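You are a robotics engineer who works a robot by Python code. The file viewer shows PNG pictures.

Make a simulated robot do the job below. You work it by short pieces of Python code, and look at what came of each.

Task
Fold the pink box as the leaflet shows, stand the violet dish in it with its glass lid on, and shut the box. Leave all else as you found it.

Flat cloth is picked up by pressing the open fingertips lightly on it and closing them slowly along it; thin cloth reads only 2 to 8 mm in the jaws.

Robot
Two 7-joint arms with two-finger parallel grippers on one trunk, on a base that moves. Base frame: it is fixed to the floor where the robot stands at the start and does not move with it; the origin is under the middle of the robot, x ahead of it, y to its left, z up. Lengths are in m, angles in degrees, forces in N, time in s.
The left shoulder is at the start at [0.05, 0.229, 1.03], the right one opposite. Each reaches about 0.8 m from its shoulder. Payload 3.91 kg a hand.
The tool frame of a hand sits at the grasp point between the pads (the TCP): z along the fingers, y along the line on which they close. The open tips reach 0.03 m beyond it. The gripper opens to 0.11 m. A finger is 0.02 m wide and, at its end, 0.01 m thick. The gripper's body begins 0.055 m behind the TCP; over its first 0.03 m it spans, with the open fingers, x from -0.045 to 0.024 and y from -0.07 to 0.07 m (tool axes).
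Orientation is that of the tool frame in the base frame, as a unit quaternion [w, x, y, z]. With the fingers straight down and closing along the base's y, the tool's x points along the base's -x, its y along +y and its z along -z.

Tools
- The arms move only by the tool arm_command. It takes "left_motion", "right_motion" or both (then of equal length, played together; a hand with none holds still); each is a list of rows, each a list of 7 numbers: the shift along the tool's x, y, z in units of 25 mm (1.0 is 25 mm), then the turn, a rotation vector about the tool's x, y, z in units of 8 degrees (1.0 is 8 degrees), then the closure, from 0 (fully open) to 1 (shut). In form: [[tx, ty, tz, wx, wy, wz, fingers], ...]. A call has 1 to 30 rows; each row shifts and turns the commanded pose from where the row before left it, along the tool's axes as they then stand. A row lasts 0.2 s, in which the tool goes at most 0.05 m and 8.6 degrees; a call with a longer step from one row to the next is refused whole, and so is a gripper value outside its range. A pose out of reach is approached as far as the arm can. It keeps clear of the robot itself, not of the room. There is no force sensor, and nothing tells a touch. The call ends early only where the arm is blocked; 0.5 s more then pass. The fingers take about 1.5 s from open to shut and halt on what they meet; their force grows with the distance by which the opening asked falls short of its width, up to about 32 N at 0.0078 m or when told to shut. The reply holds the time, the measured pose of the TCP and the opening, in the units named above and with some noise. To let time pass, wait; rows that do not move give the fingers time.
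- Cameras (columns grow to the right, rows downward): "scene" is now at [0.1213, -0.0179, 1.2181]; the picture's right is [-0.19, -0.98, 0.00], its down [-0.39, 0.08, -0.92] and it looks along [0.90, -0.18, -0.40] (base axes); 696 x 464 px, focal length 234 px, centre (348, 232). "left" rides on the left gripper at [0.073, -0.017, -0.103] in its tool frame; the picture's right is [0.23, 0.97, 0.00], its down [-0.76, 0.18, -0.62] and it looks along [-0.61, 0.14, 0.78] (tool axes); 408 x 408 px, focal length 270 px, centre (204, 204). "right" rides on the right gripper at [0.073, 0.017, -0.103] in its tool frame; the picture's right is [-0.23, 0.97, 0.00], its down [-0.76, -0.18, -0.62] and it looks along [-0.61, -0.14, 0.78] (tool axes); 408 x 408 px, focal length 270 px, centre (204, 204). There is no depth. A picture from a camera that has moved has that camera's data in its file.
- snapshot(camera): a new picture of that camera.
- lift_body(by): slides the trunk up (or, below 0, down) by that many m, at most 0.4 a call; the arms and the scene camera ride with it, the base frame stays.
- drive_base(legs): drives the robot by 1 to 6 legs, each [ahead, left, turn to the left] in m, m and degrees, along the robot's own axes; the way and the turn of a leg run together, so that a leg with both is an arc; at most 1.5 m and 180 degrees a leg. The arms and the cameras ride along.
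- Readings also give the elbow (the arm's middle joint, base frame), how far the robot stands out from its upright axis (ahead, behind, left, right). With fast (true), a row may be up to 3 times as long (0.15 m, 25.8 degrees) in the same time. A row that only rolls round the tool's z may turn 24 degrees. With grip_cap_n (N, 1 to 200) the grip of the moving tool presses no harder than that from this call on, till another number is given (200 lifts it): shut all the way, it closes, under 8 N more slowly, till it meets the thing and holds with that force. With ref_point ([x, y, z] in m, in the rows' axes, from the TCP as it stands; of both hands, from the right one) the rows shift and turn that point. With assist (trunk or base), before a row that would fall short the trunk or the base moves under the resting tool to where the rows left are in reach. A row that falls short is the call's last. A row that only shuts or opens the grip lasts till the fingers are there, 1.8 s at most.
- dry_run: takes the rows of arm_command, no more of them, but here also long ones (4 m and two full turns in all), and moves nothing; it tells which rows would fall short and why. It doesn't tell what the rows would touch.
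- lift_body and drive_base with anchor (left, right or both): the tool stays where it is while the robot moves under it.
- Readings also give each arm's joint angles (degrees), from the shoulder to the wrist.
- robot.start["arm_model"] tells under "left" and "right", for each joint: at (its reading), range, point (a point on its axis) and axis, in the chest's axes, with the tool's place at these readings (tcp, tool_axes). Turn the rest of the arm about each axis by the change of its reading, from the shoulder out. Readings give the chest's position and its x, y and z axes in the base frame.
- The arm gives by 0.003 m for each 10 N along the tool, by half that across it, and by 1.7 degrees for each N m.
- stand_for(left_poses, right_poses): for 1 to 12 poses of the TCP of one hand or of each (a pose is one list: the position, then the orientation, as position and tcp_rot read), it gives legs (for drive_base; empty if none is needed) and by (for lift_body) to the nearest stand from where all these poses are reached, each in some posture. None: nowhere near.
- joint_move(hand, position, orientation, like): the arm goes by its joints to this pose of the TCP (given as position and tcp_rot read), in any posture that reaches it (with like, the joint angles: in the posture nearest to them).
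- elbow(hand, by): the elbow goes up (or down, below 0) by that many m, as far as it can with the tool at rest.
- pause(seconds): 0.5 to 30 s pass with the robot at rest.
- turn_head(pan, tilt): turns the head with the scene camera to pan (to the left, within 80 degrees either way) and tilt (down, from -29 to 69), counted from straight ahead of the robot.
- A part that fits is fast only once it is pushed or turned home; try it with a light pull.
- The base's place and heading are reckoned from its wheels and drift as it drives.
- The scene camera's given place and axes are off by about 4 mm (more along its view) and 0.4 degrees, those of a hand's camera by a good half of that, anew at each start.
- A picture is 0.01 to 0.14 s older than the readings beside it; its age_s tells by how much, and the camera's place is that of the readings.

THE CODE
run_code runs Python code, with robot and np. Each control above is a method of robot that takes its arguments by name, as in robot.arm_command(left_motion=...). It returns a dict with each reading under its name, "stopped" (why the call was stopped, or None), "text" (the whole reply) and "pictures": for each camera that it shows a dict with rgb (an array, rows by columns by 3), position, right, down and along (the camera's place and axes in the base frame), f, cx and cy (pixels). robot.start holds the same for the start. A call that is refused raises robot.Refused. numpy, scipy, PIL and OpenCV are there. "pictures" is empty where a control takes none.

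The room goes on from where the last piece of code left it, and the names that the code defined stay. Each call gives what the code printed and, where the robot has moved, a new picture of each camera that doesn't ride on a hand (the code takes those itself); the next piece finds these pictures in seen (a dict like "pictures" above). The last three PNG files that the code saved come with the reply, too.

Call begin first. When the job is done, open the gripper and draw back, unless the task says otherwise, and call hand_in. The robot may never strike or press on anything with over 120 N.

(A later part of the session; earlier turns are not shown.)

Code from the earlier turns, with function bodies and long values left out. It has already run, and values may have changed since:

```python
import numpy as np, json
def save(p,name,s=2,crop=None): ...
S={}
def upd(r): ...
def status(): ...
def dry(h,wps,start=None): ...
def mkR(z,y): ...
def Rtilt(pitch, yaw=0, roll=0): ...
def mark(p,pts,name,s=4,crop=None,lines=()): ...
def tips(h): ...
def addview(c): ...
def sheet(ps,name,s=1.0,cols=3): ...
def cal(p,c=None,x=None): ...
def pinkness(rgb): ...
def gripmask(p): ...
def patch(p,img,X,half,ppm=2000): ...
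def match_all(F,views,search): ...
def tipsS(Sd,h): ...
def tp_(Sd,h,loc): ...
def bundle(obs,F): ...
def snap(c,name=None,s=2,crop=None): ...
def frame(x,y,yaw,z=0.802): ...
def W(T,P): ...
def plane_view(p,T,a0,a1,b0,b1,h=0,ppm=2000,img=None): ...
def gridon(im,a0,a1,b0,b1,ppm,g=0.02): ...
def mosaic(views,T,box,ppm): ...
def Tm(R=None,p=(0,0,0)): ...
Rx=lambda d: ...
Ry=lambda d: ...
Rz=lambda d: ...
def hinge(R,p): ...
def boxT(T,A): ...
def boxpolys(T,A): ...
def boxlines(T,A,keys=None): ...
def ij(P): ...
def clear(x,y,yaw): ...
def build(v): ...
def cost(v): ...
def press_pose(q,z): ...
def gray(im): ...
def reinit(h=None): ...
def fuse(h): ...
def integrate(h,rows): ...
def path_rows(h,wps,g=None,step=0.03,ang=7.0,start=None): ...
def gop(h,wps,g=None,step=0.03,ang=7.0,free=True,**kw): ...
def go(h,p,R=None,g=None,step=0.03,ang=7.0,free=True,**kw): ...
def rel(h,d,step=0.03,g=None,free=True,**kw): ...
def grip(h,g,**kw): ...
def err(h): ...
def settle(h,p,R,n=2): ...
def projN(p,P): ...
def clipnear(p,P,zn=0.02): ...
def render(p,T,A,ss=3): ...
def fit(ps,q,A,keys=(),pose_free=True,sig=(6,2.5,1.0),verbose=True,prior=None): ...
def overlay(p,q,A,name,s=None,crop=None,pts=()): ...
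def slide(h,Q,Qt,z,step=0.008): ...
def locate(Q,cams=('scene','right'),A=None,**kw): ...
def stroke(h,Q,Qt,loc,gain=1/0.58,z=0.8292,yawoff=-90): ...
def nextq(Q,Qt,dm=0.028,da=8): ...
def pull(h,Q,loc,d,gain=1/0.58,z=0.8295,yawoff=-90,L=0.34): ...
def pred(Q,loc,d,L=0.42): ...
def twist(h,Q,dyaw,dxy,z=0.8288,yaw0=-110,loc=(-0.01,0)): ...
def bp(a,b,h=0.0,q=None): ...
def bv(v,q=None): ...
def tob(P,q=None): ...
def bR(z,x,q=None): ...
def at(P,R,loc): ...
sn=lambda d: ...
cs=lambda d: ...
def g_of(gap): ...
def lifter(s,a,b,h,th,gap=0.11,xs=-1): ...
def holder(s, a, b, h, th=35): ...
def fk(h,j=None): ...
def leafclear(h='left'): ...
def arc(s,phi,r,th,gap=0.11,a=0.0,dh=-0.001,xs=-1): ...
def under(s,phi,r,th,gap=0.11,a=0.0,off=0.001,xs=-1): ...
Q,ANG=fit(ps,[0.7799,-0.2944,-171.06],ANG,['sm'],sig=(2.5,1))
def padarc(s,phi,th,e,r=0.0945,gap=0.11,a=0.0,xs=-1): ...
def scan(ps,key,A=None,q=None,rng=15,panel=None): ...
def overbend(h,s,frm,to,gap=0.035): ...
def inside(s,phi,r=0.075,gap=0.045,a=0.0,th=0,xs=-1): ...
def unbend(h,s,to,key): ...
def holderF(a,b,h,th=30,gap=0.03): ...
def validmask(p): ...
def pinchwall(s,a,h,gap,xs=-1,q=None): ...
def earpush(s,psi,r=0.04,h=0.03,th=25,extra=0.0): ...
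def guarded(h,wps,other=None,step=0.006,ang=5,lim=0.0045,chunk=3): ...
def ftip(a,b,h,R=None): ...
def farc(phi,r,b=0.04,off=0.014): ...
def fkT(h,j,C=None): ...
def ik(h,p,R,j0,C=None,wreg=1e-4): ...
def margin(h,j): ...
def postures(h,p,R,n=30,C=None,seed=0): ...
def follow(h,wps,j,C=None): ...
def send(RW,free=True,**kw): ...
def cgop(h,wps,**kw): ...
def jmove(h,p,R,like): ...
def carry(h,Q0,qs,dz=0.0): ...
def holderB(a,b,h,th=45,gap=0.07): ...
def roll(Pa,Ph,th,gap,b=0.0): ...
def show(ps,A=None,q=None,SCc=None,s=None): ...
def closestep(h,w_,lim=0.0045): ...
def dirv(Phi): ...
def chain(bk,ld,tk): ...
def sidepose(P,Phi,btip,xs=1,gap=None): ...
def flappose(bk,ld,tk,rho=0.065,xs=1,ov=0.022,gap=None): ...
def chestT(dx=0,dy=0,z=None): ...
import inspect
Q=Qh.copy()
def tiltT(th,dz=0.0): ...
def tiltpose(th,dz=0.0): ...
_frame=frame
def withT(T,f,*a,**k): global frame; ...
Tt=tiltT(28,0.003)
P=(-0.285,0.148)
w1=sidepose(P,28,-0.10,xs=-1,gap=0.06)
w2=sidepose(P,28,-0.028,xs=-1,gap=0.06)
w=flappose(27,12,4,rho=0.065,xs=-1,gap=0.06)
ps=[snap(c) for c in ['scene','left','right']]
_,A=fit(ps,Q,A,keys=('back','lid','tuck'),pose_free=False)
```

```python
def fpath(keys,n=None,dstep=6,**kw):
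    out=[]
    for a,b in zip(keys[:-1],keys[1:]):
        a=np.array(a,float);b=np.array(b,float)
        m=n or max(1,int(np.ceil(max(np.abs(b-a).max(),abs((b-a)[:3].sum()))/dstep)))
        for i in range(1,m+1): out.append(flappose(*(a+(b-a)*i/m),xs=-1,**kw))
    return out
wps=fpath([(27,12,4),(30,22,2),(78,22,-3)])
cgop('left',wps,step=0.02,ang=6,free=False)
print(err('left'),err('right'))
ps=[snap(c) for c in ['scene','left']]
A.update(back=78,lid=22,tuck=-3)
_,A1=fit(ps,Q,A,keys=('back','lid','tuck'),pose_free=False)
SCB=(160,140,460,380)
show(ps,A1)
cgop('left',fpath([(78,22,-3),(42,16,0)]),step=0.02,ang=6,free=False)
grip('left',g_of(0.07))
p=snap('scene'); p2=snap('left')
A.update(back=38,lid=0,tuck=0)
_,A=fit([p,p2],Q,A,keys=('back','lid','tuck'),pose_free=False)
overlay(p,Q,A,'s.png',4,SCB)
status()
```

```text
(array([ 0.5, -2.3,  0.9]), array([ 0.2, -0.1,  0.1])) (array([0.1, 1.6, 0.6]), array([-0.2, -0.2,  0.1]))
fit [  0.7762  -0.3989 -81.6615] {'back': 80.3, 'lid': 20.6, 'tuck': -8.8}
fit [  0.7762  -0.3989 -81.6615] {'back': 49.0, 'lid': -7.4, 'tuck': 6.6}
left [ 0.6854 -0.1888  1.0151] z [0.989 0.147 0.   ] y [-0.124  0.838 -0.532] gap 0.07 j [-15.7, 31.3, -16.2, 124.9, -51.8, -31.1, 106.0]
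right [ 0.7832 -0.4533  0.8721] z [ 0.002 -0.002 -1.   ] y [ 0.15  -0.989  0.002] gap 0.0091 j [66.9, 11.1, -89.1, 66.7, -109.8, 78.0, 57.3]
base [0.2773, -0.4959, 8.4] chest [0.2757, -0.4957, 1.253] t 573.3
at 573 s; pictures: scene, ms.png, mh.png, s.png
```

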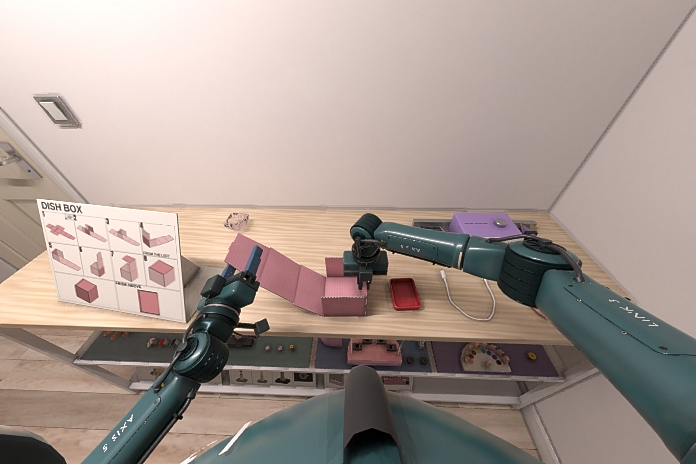

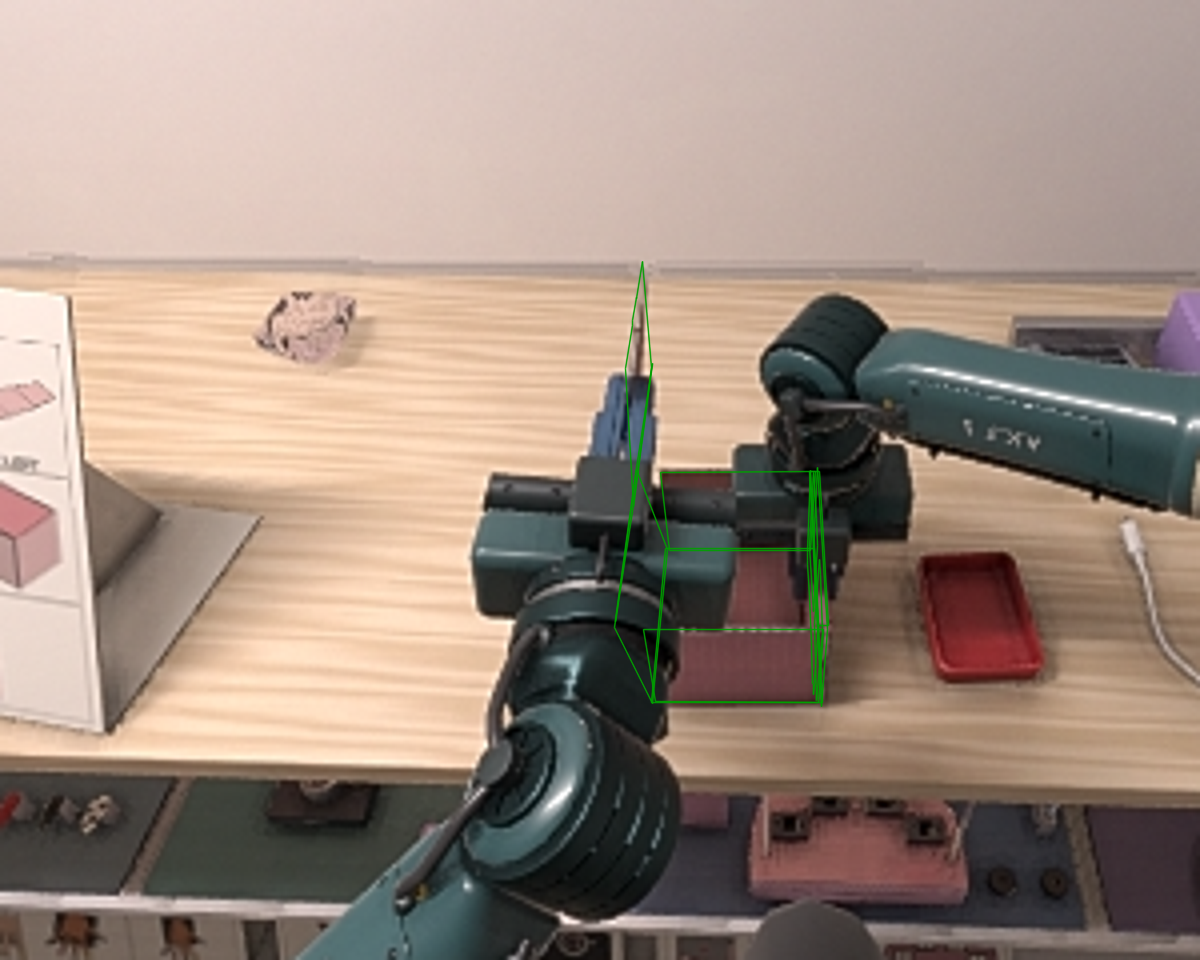

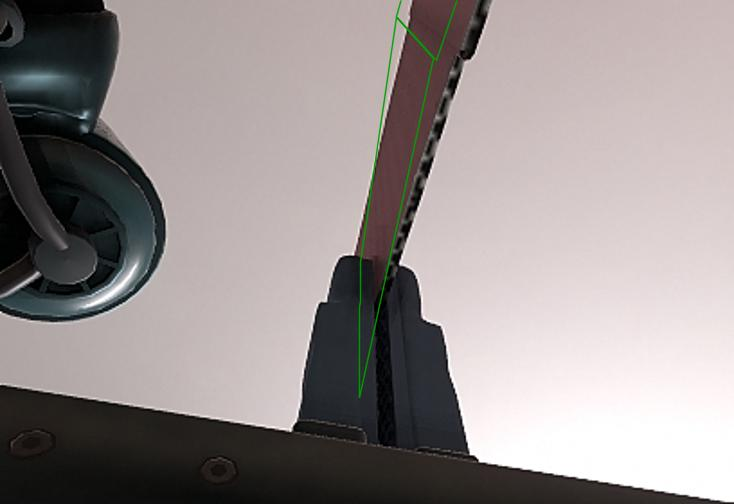

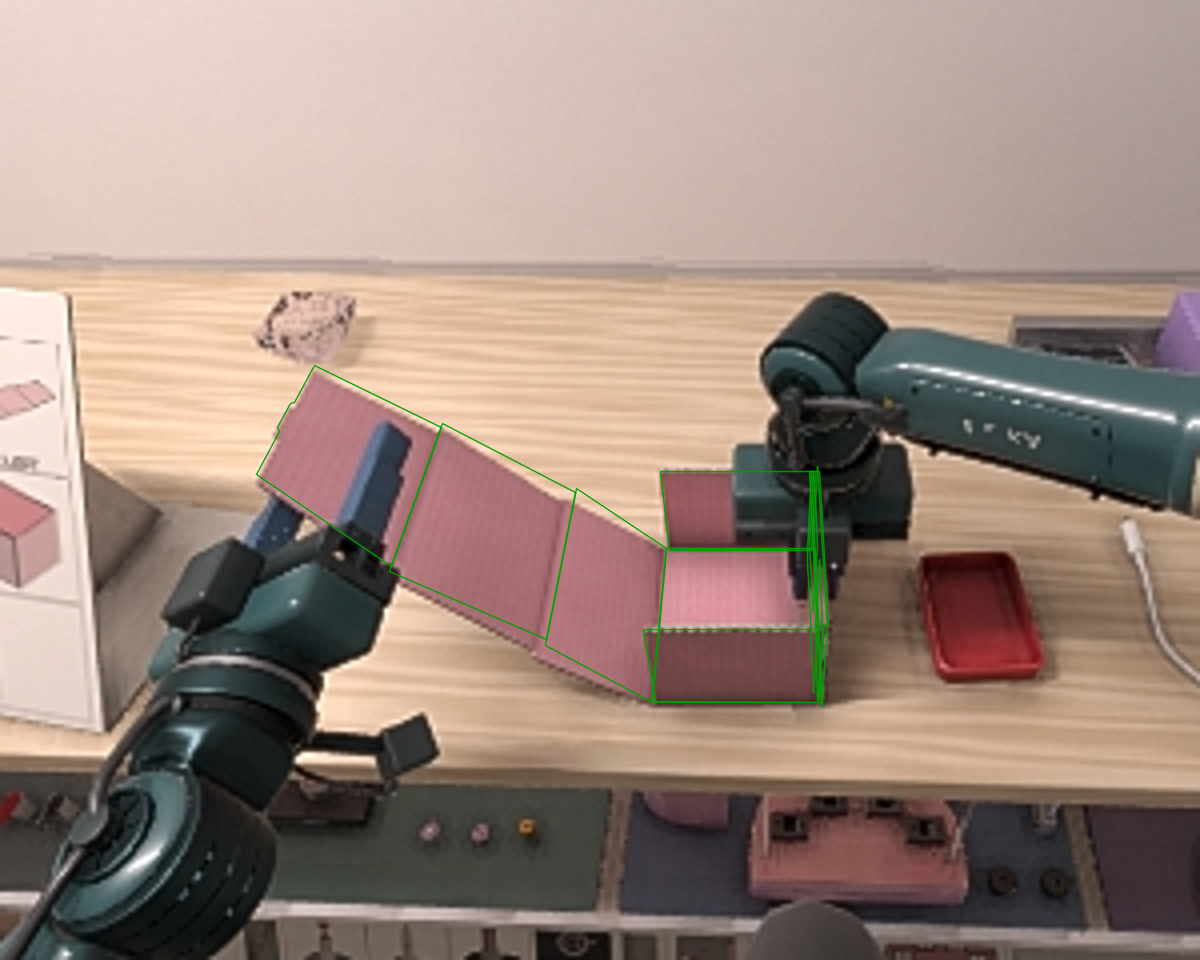

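```python
def radpose(r,phi,btip,gap,off=0.0,Phi=None):
    # TCP line at radius r from back hinge along angle phi, shifted by off toward the inner side
    P=np.array([-0.0595,-0.001])+r*dirv(phi)+off*dirv(phi+90)
    return sidepose(P,phi if Phi is None else Phi,btip,-1,gap)
cgop('left',[radpose(0.27,38,-0.028,0.09)],step=0.01,ang=4)
cgop('left',[radpose(0.27,38,-0.10,0.09)],step=0.02)
cgop('left',[radpose(0.15,38,-0.11,0.07)],step=0.03)
ps=[snap('scene'),snap('left')]
A.update(back=38,lid=0,tuck=0)
_,A=fit(ps,Q,A,keys=('back','lid','tuck'),pose_free=False)
show(ps,A); status()
```

```text
fit [  0.7762  -0.3989 -81.6615] {'back': 41.0, 'lid': 5.3, 'tuck': -0.1}
left [ 0.6132 -0.2421  0.8926] z [ 0.989  0.149 -0.   ] y [-0.092  0.61  -0.787] gap 0.0697 j [-34.1, -3.2, -3.0, 110.1, 3.7, 13.9, 44.0]
right [ 0.7832 -0.4533  0.8721] z [ 0.002 -0.002 -1.   ] y [ 0.148 -0.989  0.002] gap 0.0091 j [67.0, 11.2, -89.0, 66.8, -109.8, 78.1, 57.4]
base [0.2773, -0.4959, 8.4] chest [0.2771, -0.4952, 1.2521] t 579.6
at 580 s; pictures: scene, ms.png, mh.png
```

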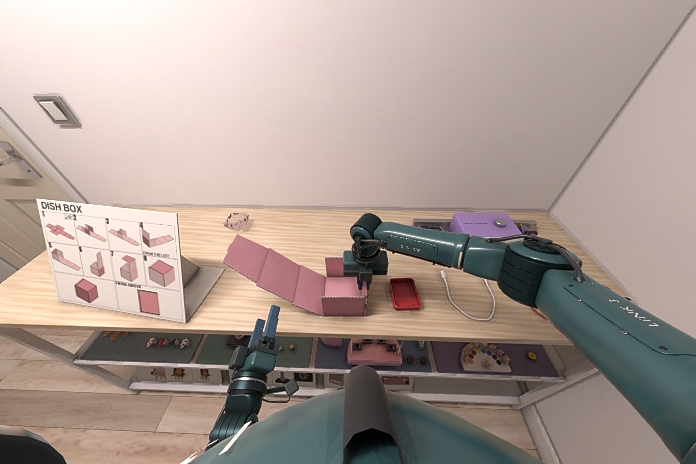

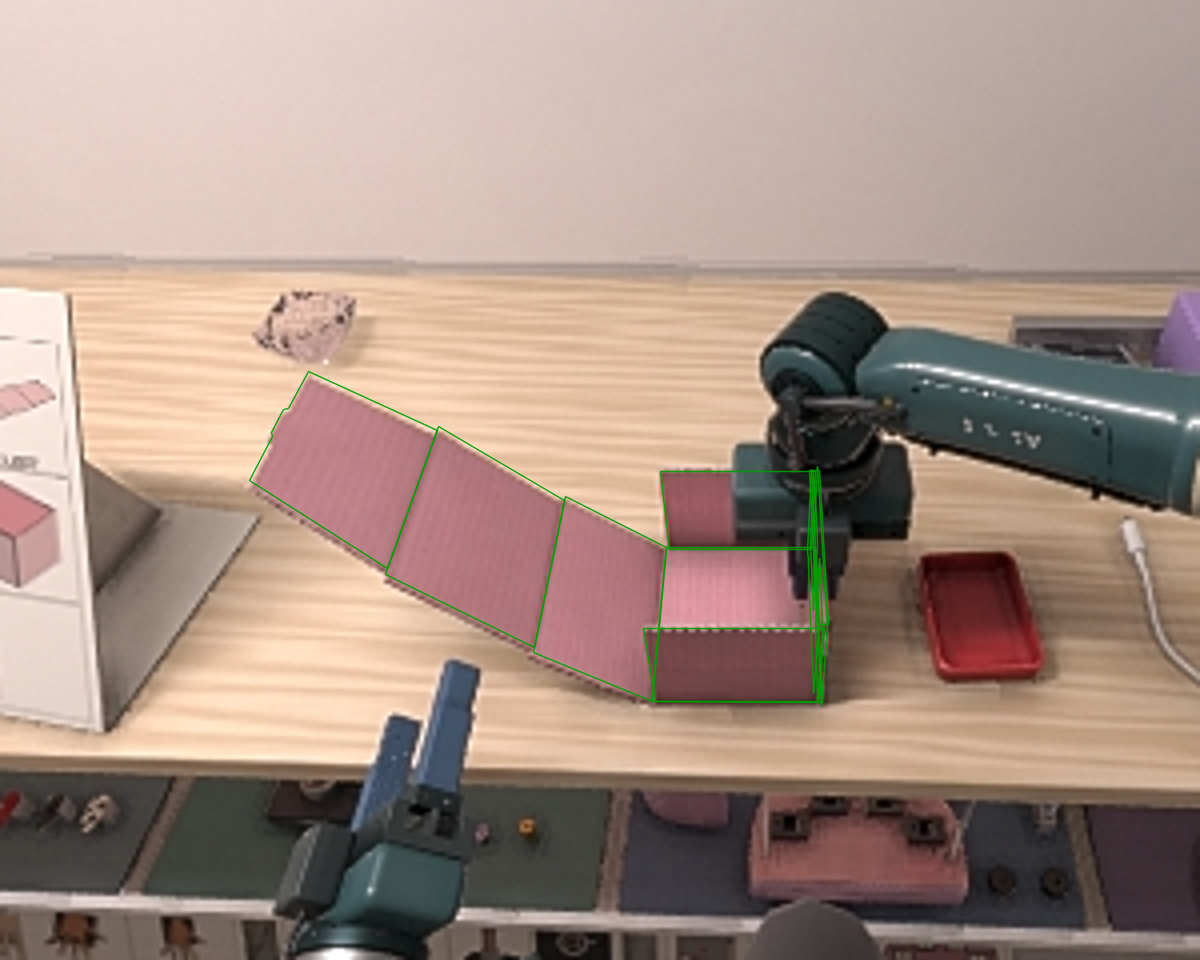

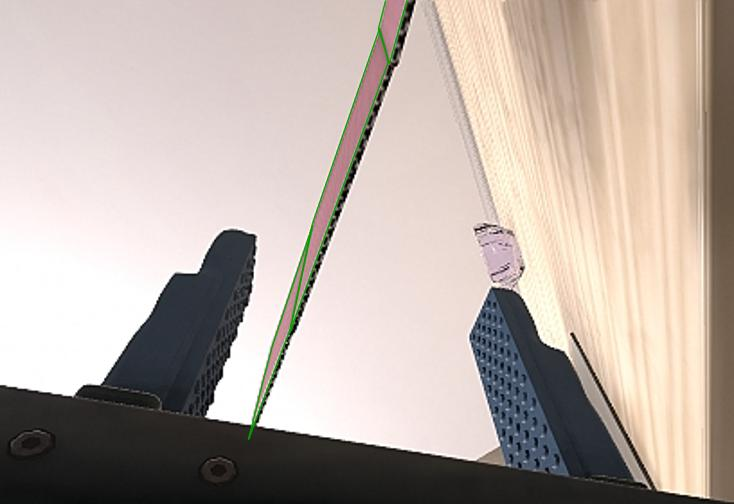

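```python
GP=0.04;OFF=GP/2-0.0012;RR=0.116
cgop('left',[radpose(RR,42,-0.10,GP)],step=0.02)
cgop('left',[radpose(RR,42,-0.035,GP)],step=0.015)
cgop('left',[radpose(RR,f,-0.035,GP,OFF) for f in (42,50,58,66,74,82,87)],step=0.01,ang=6)
ps=[snap('scene'),snap('left'),snap('right')]
A.update(back=87,lid=4,tuck=0)
show(ps,A); status()
```

```text
left [ 0.7049 -0.3627  0.9187] z [ 0.989  0.147 -0.004] y [-0.147  0.988 -0.051] gap 0.0399 j [-5.0, 11.5, -43.5, 100.3, 93.9, 44.4, -85.6]
right [ 0.7832 -0.4533  0.872 ] z [ 0.002  0.    -1.   ] y [ 0.148 -0.989  0.   ] gap 0.0091 j [67.0, 11.2, -89.0, 66.8, -109.8, 78.1, 57.4]
base [0.2773, -0.4959, 8.4] chest [0.2771, -0.4952, 1.252] t 587.7
at 588 s; pictures: scene, ms.png, mh.png
```

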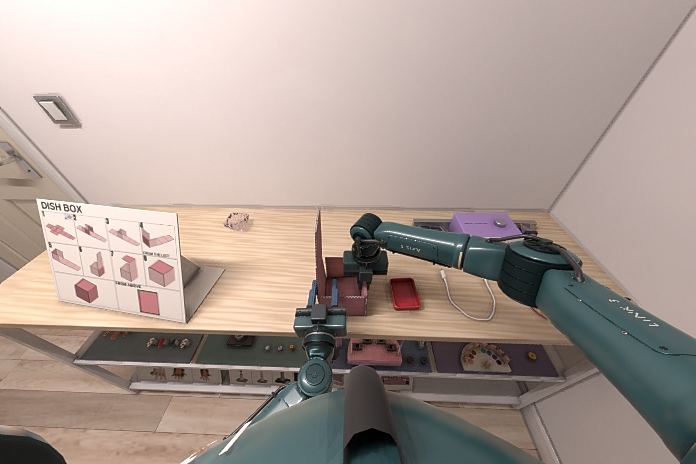

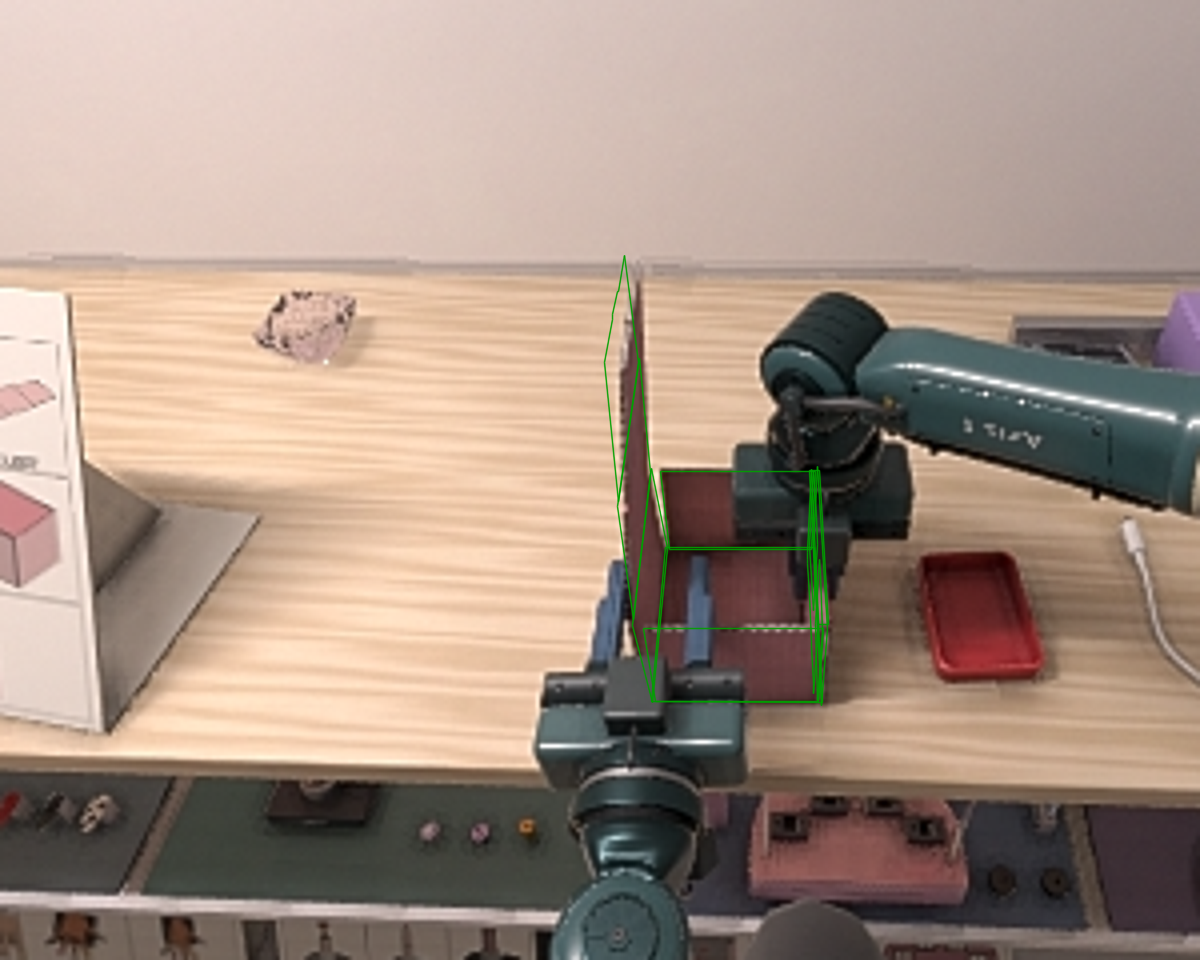

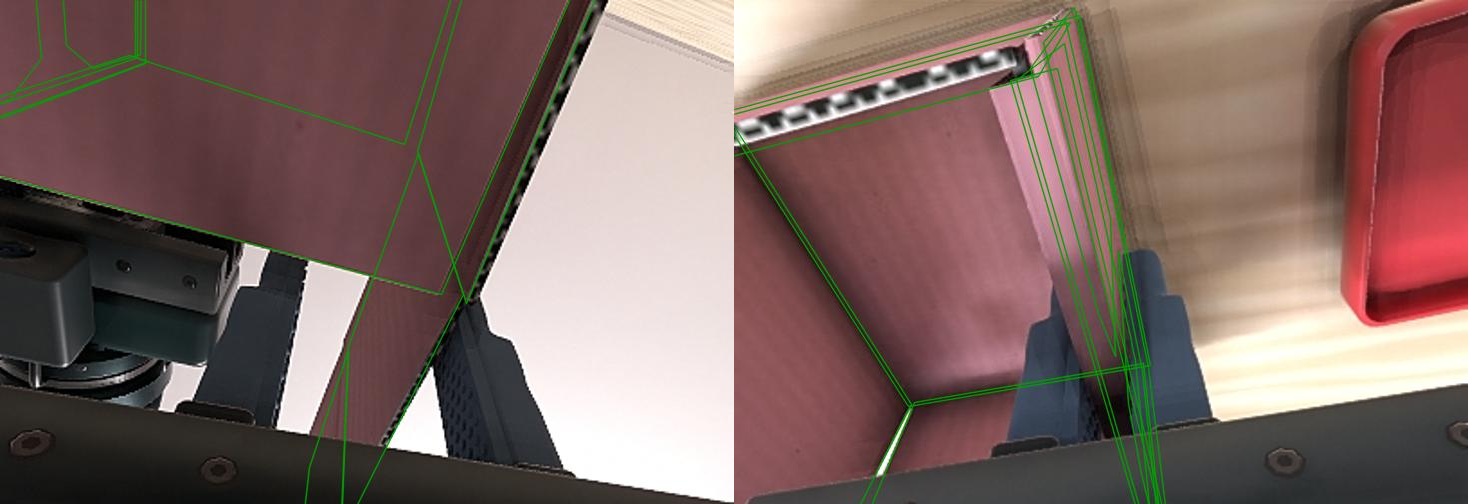

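```python
def pushback(top=91.5,frm=58):
    cgop('left',[radpose(RR,f,-0.035,GP,OFF) for f in list(np.arange(frm,top-1,8))+[top]],step=0.01,ang=6,free=False)
def easeback(to=48):
    cgop('left',[radpose(RR,f,-0.035,GP,OFF) for f in list(np.arange(84,to,-7))+[to]],step=0.01,ang=6,free=False)
def tipang(p):
    # angle of the strip from the scene picture: best overall fit
    A=dict(ANG);A.update(back=52,lid=5,tuck=0)
    _,A=fit([p],Q,A,keys=('back','lid'),pose_free=False,verbose=False)
    D=chain(A['back'],A['lid'],0)[2]-np.array([-0.0595,-0.001])
    return round(A['back'],1),round(A['lid'],1),round(np.degrees(np.arctan2(D[1],-D[0])),2)
pushback(91.5,88)
ps=[snap('scene'),snap('left'),snap('right')]
A.update(back=91,lid=6,tuck=0); show(ps,A); print(err('left'),err('right'))
easeback(45)
p=snap('scene'); r=tipang(p); print(r)
A.update(back=r[0],lid=r[1]); overlay(p,Q,A,'s.png',4,SCB)
```

```text
(array([-1.3,  0.8, -0.8]), array([-0.1,  0. ,  0.2])) (array([0.2, 1.6, 0.3]), array([-0.2, -0. ,  0.1]))
(np.float64(21.7), np.float64(52.5), np.float64(57.98))
at 591 s; pictures: scene, ms.png, mh.png, s.png
```

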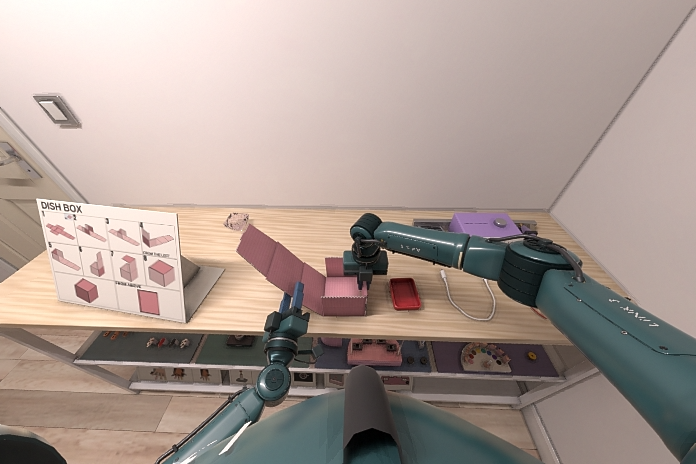

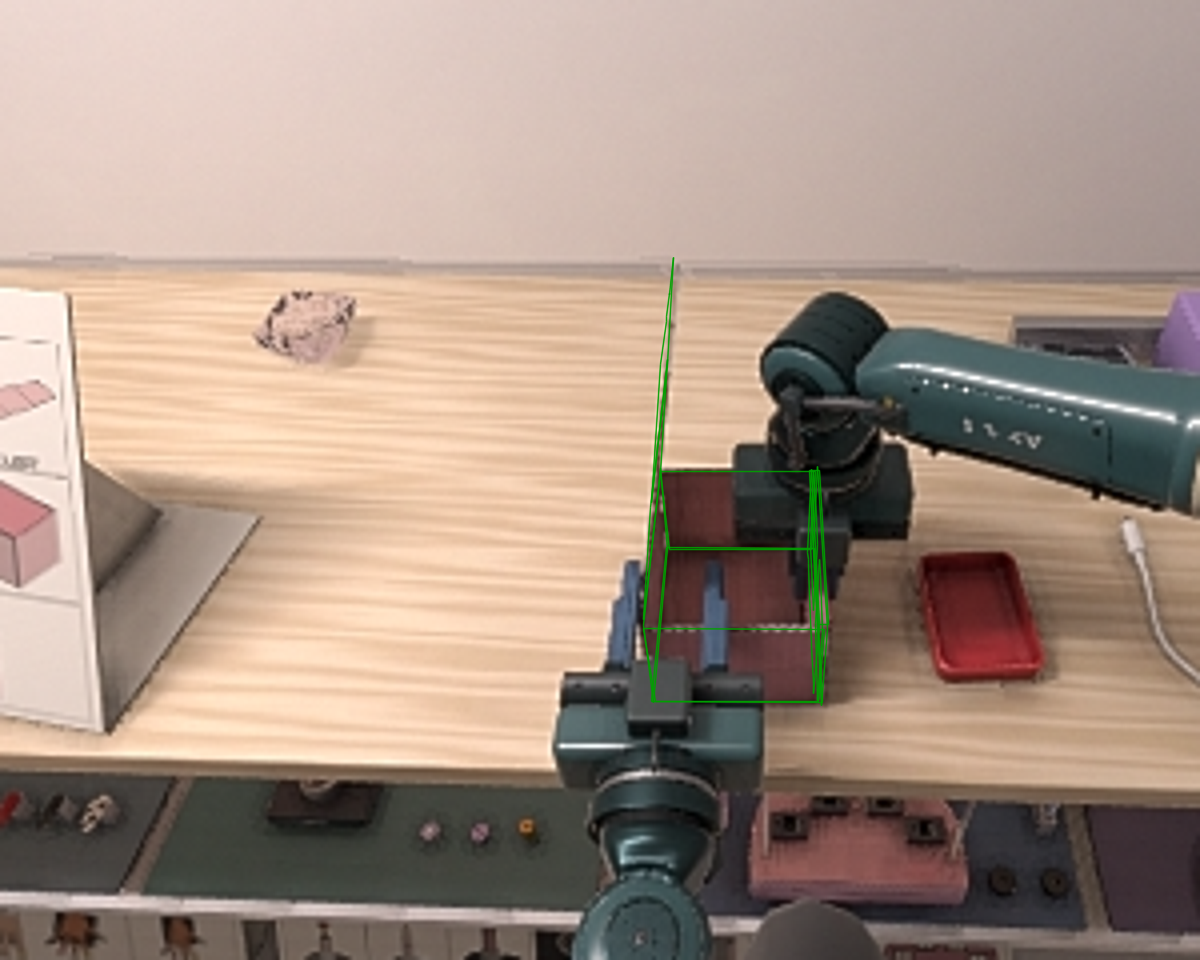

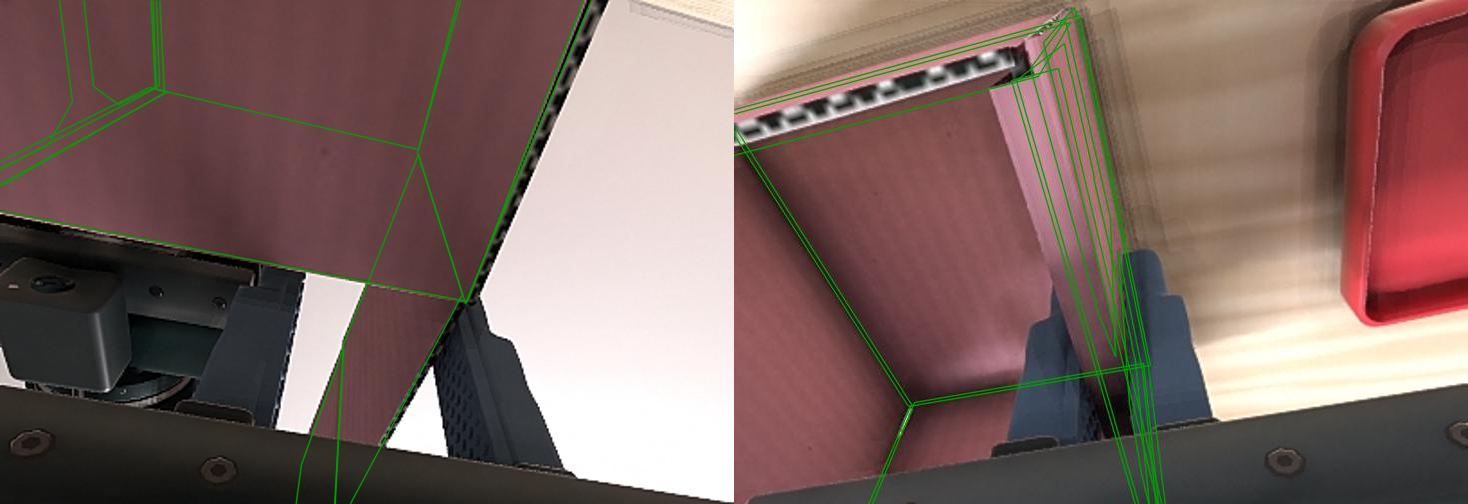

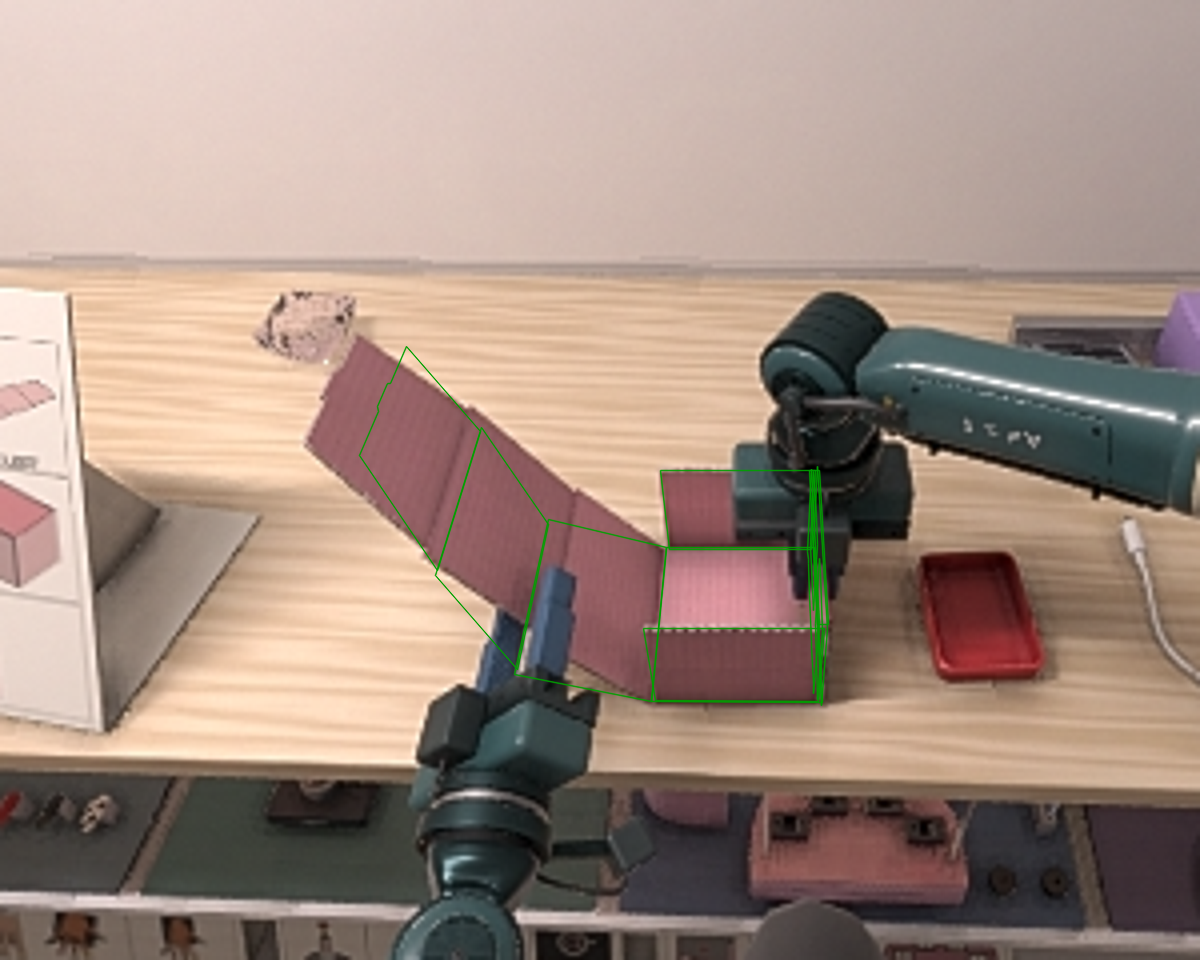

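```python
im=p['rgb']
for (u,v) in [(255,245),(285,265),(310,283),(340,287),(340,305),(340,262),(300,230),(220,280),(405,293),(300,180),(290,300)]:
    c=im[v-1:v+2,u-1:u+2].reshape(-1,3).mean(0); print((u,v),c.round(),(c[0]/c[1]).round(2),(c[2]/c[1]).round(2))
```

```text
(255, 245) [151.  99. 103.] 1.53 1.03
(285, 265) [142.  91.  95.] 1.55 1.04
(310, 283) [150.  95.  99.] 1.58 1.05
(340, 287) [217. 146. 155.] 1.48 1.06
(340, 305) [114.  70.  71.] 1.62 1.01
(340, 262) [143.  86.  91.] 1.67 1.05
(300, 230) [230. 195. 165.] 1.18 0.84
(220, 280) [185. 157. 134.] 1.18 0.85
(405, 293) [98. 35. 36.] 2.8 1.03
(300, 180) [215. 192. 183.] 1.12 0.95
(290, 300) [103.  96.  98.] 1.07 1.02
at 591 s; pictures: none, as the robot has not moved
```

```python
pinkness_old=pinkness
def pinkness(rgb):
    f=rgb.astype(np.float32)+3; r=f[...,0]/f[...,1]; b=f[...,2]/f[...,1]
    return np.clip((r-1.24)/0.16,0,1)*np.clip((b-0.90)/0.08,0,1)*np.clip((2.3-r)/0.3,0,1)
print(tipang(p))
pushback(91.5,50)
upd(robot.pause(seconds=30))
easeback(45)
p=snap('scene'); r=tipang(p); print(r)
A.update(back=r[0],lid=r[1]); overlay(p,Q,A,'s.png',4,SCB)
```

```text
(np.float64(45.9), np.float64(13.5), np.float64(55.08))
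(np.float64(53.8), np.float64(15.0), np.float64(63.96))
at 627 s; pictures: scene, s.png
```

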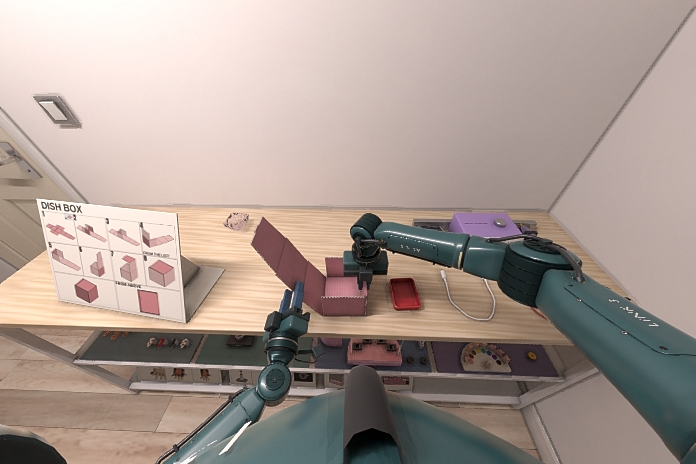

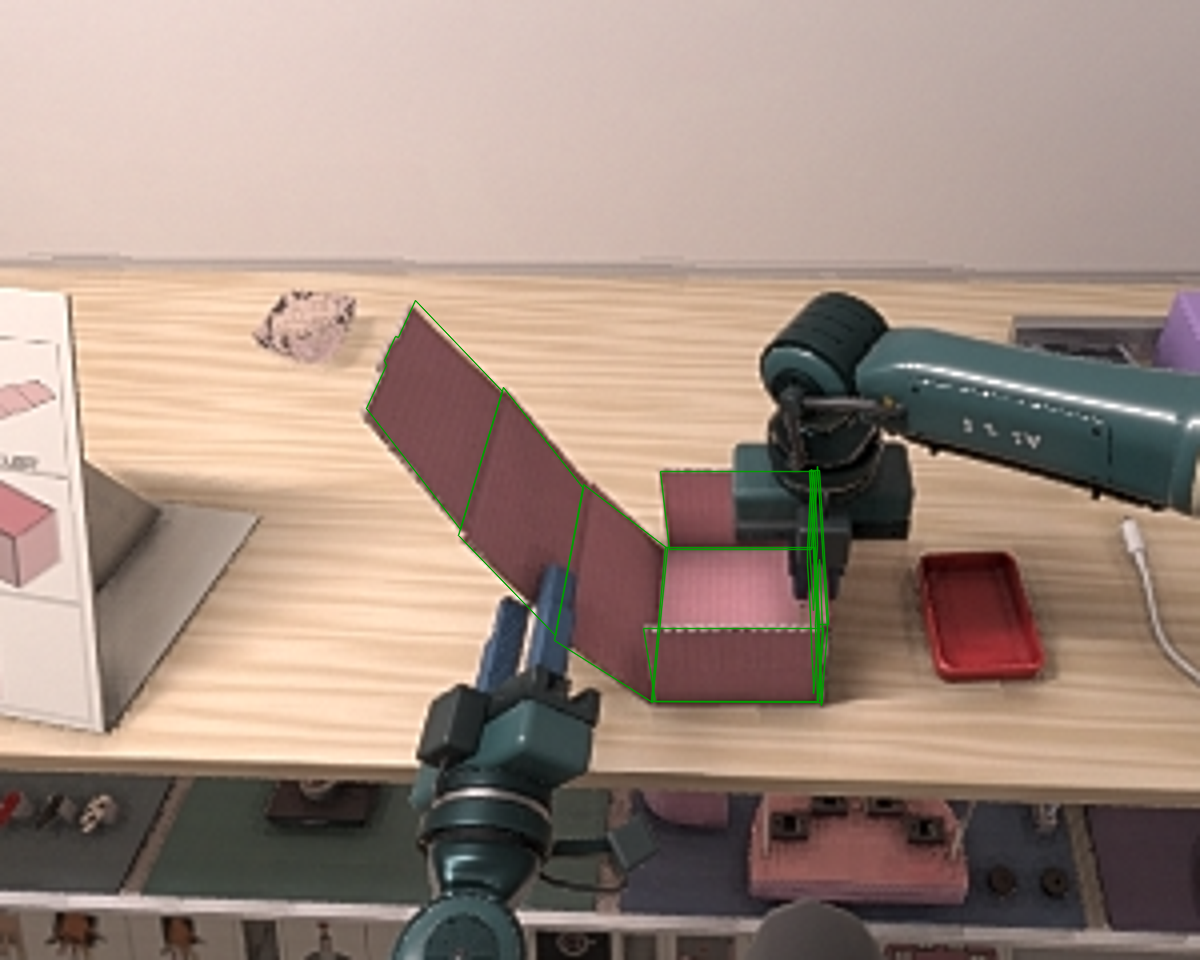

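```python
def tipang(p,b0=60):
    A=dict(ANG);A.update(back=b0,lid=8,tuck=0)
    _,A=fit([p],Q,A,keys=('back','lid'),pose_free=False,verbose=False)
    D=chain(A['back'],A['lid'],0)[2]-np.array([-0.0595,-0.001])
    return float(round(A['back'],1)),float(round(A['lid'],1)),float(round(np.degrees(np.arctan2(D[1],-D[0])),2))
pushback(91.5,52)
for i in range(3): upd(robot.pause(seconds=30))
easeback(54)
p=snap('scene'); r=tipang(p); print(r)
A.update(back=r[0],lid=r[1]); overlay(p,Q,A,'s.png',4,SCB); save(snap('left'),'l.png',2)
```

```text
(59.5, 15.7, 70.21)
at 723 s; pictures: scene, s.png, l.png
```

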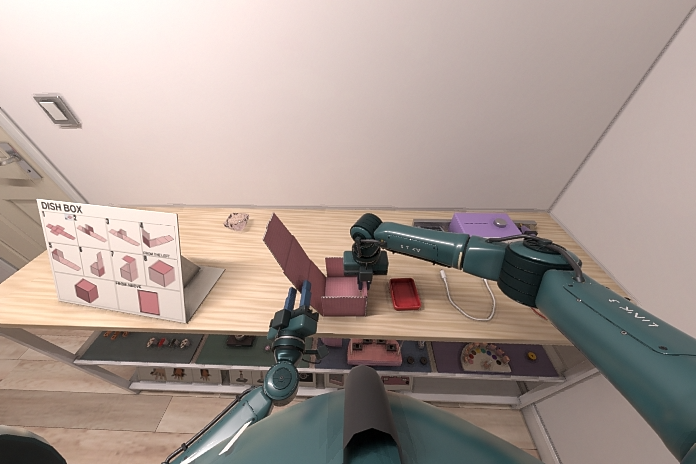

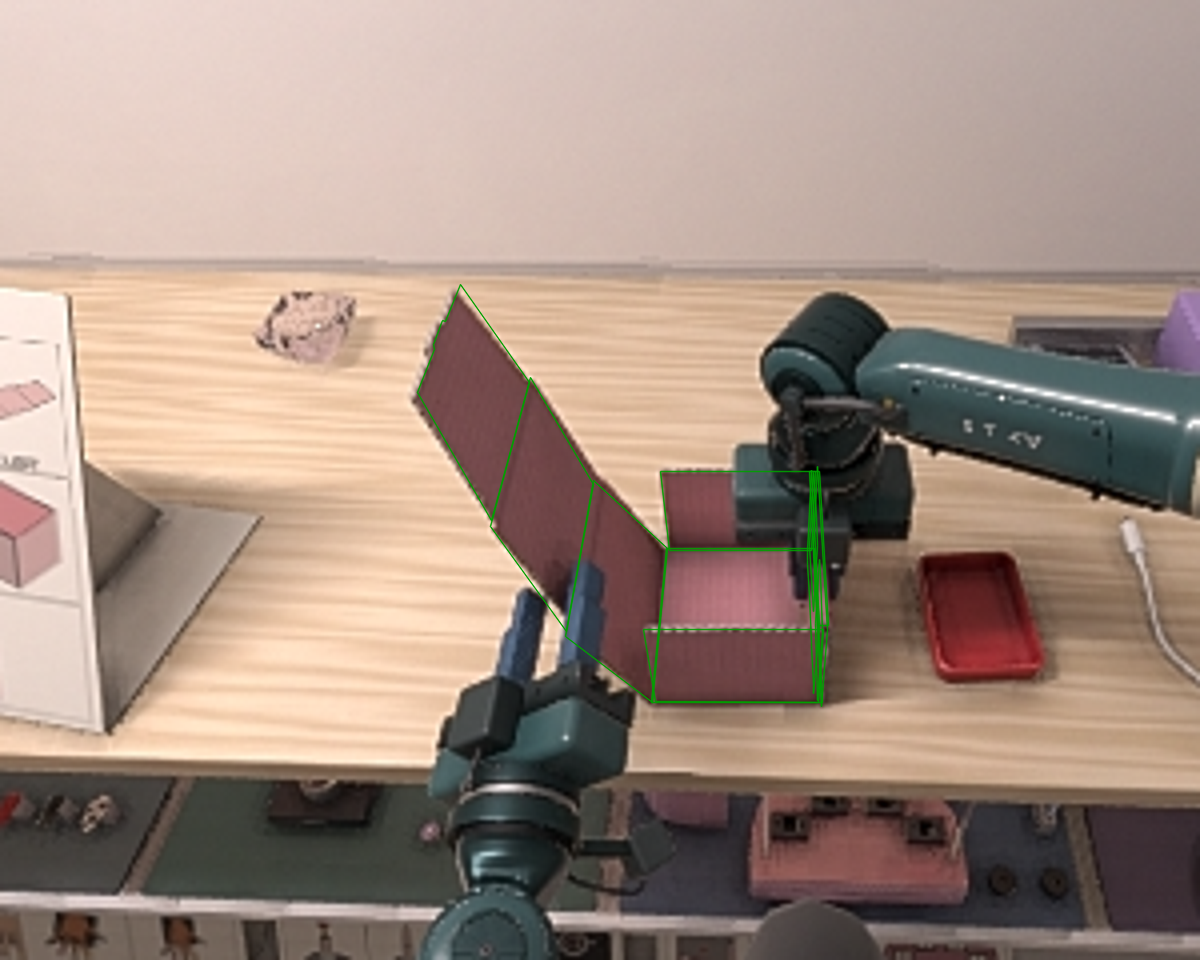

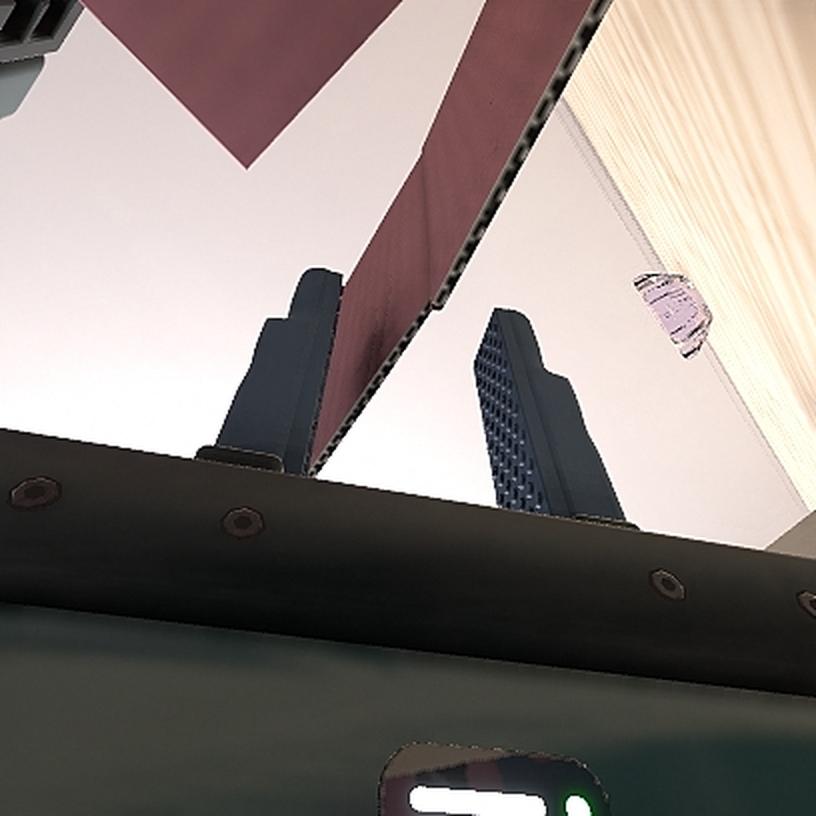

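```python
cgop('left',[radpose(RR,64,-0.035,GP)],step=0.008,ang=5)
cgop('left',[radpose(RR,64,-0.10,GP)],step=0.02)
p_,R_=flappose(63,9,0,xs=-1,ov=-0.05)
cgop('left',[(p_,R_,g_of(0.05))],step=0.03)
ps=[snap('scene'),snap('left')]
A.update(back=63,lid=9,tuck=0)
_,A=fit(ps,Q,A,keys=('back','lid','tuck'),pose_free=False)
show(ps,A); status()
```

```text
fit [  0.7762  -0.3989 -81.6615] {'back': 61.6, 'lid': 14.2, 'tuck': -4.0}
left [ 0.6252 -0.2649  1.0532] z [ 0.989  0.145 -0.003] y [-0.139  0.941 -0.308] gap 0.0497 j [-17.2, 34.4, -33.5, 140.0, 120.2, 50.2, -91.6]
right [ 0.7834 -0.4538  0.872 ] z [ 0.002 -0.002 -1.   ] y [ 0.148 -0.989  0.002] gap 0.0091 j [67.0, 11.2, -89.0, 66.7, -109.8, 78.1, 57.4]
base [0.2773, -0.4959, 8.4] chest [0.2771, -0.4953, 1.2522] t 726.4
at 726 s; pictures: scene, ms.png, mh.png
```

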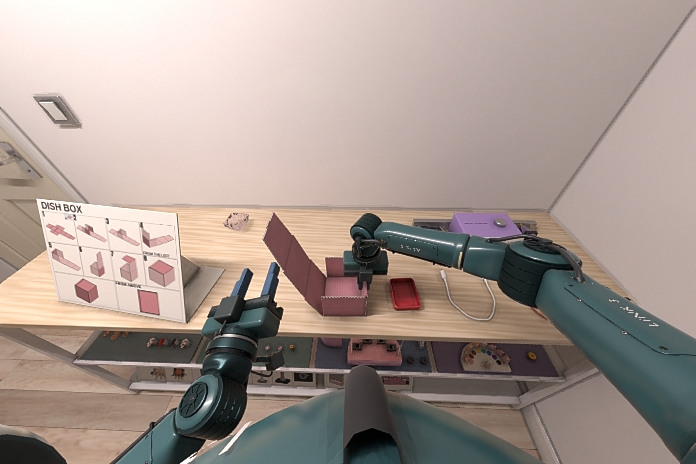

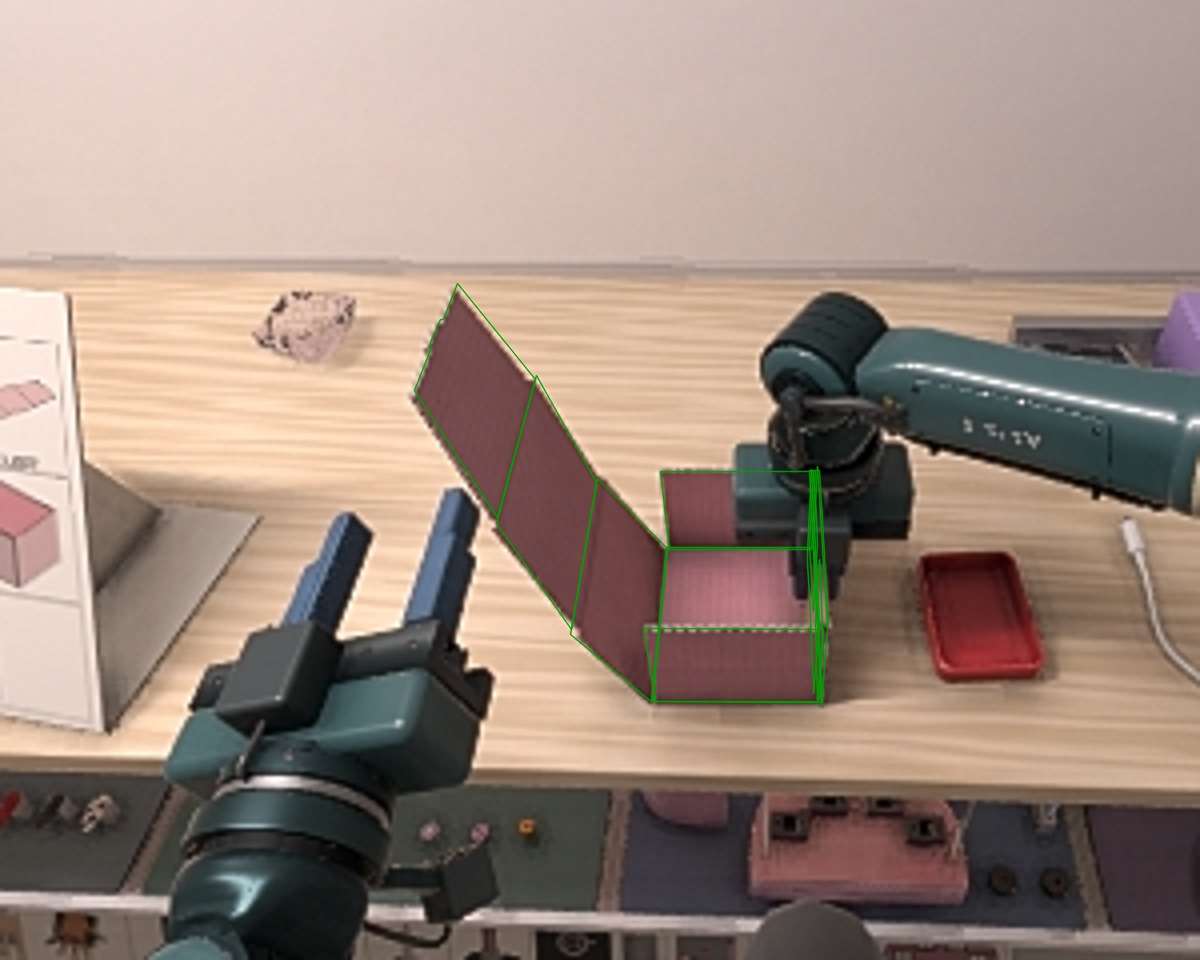

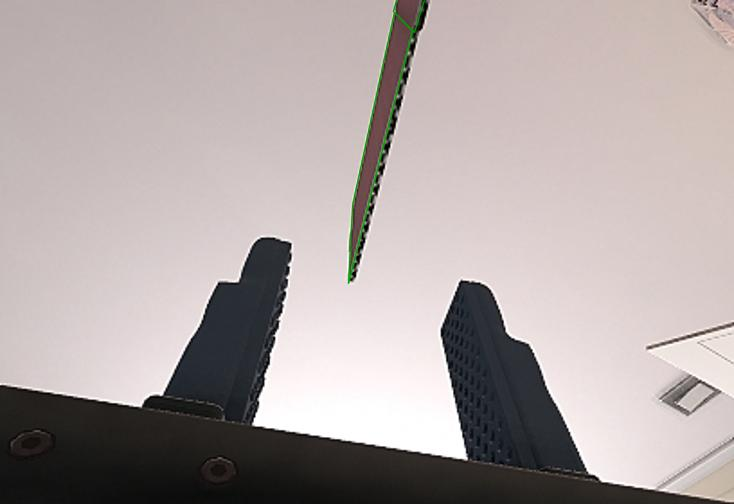

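```python
w_in=flappose(62,12,-1,xs=-1)
wps=[w_in]+fpath([(62,12,-1),(56,24,20),(54,26,100)],dstep=12)
print(dry('left',wps))
j=np.array(S['left_joint angles'])
print(follow('left',wps,j))
j2=j.copy(); j2[4]-=180; j2[5]*=-1; j2[6]+=180
print(j2,follow('left',wps,j2))
for t in np.linspace(0,1,7):
    T,pts=fkT('left',j+(j2-j)*t); print(round(t,2),'tip',tob(W(T,(0,0,0.03))),'cam',tob(W(T,(0.08,-0.017,-0.1))))
```

```text
every row is in reach
(1.0000000001098215, np.float64(7.64523172052088e-05), array([  41.182 ,   33.8204,  -93.0569,  114.2991,  129.3649,   85.7825, -171.    ]))
[-17.2  34.4 -33.5 140.  -59.8 -50.2  88.4] (13.94364415622988, np.float64(2.0657208480434223e-05), array([ 16.0935,  29.5557, -64.733 , 114.2763, -61.5229, -67.1227,  -3.7848]))
0.0 tip [-0.1549 -0.1     0.2519] cam [-0.1142 -0.2303  0.1815]
0.17 tip [-0.1057 -0.1215  0.3338] cam [-0.084  -0.2259  0.2232]
0.33 tip [-0.0398 -0.1605  0.3511] cam [-0.058  -0.2509  0.2283]
0.5 tip [ 0.0044 -0.1791  0.3087] cam [-0.0541 -0.274   0.203 ]
0.67 tip [-0.0031 -0.161   0.2478] cam [-0.0701 -0.2791  0.176 ]
0.83 tip [-0.0651 -0.1221  0.2195] cam [-0.0918 -0.2634  0.1657]
1.0 tip [-0.1548 -0.1001  0.252 ] cam [-0.1141 -0.2304  0.1815]
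at 726 s; pictures: scene
```

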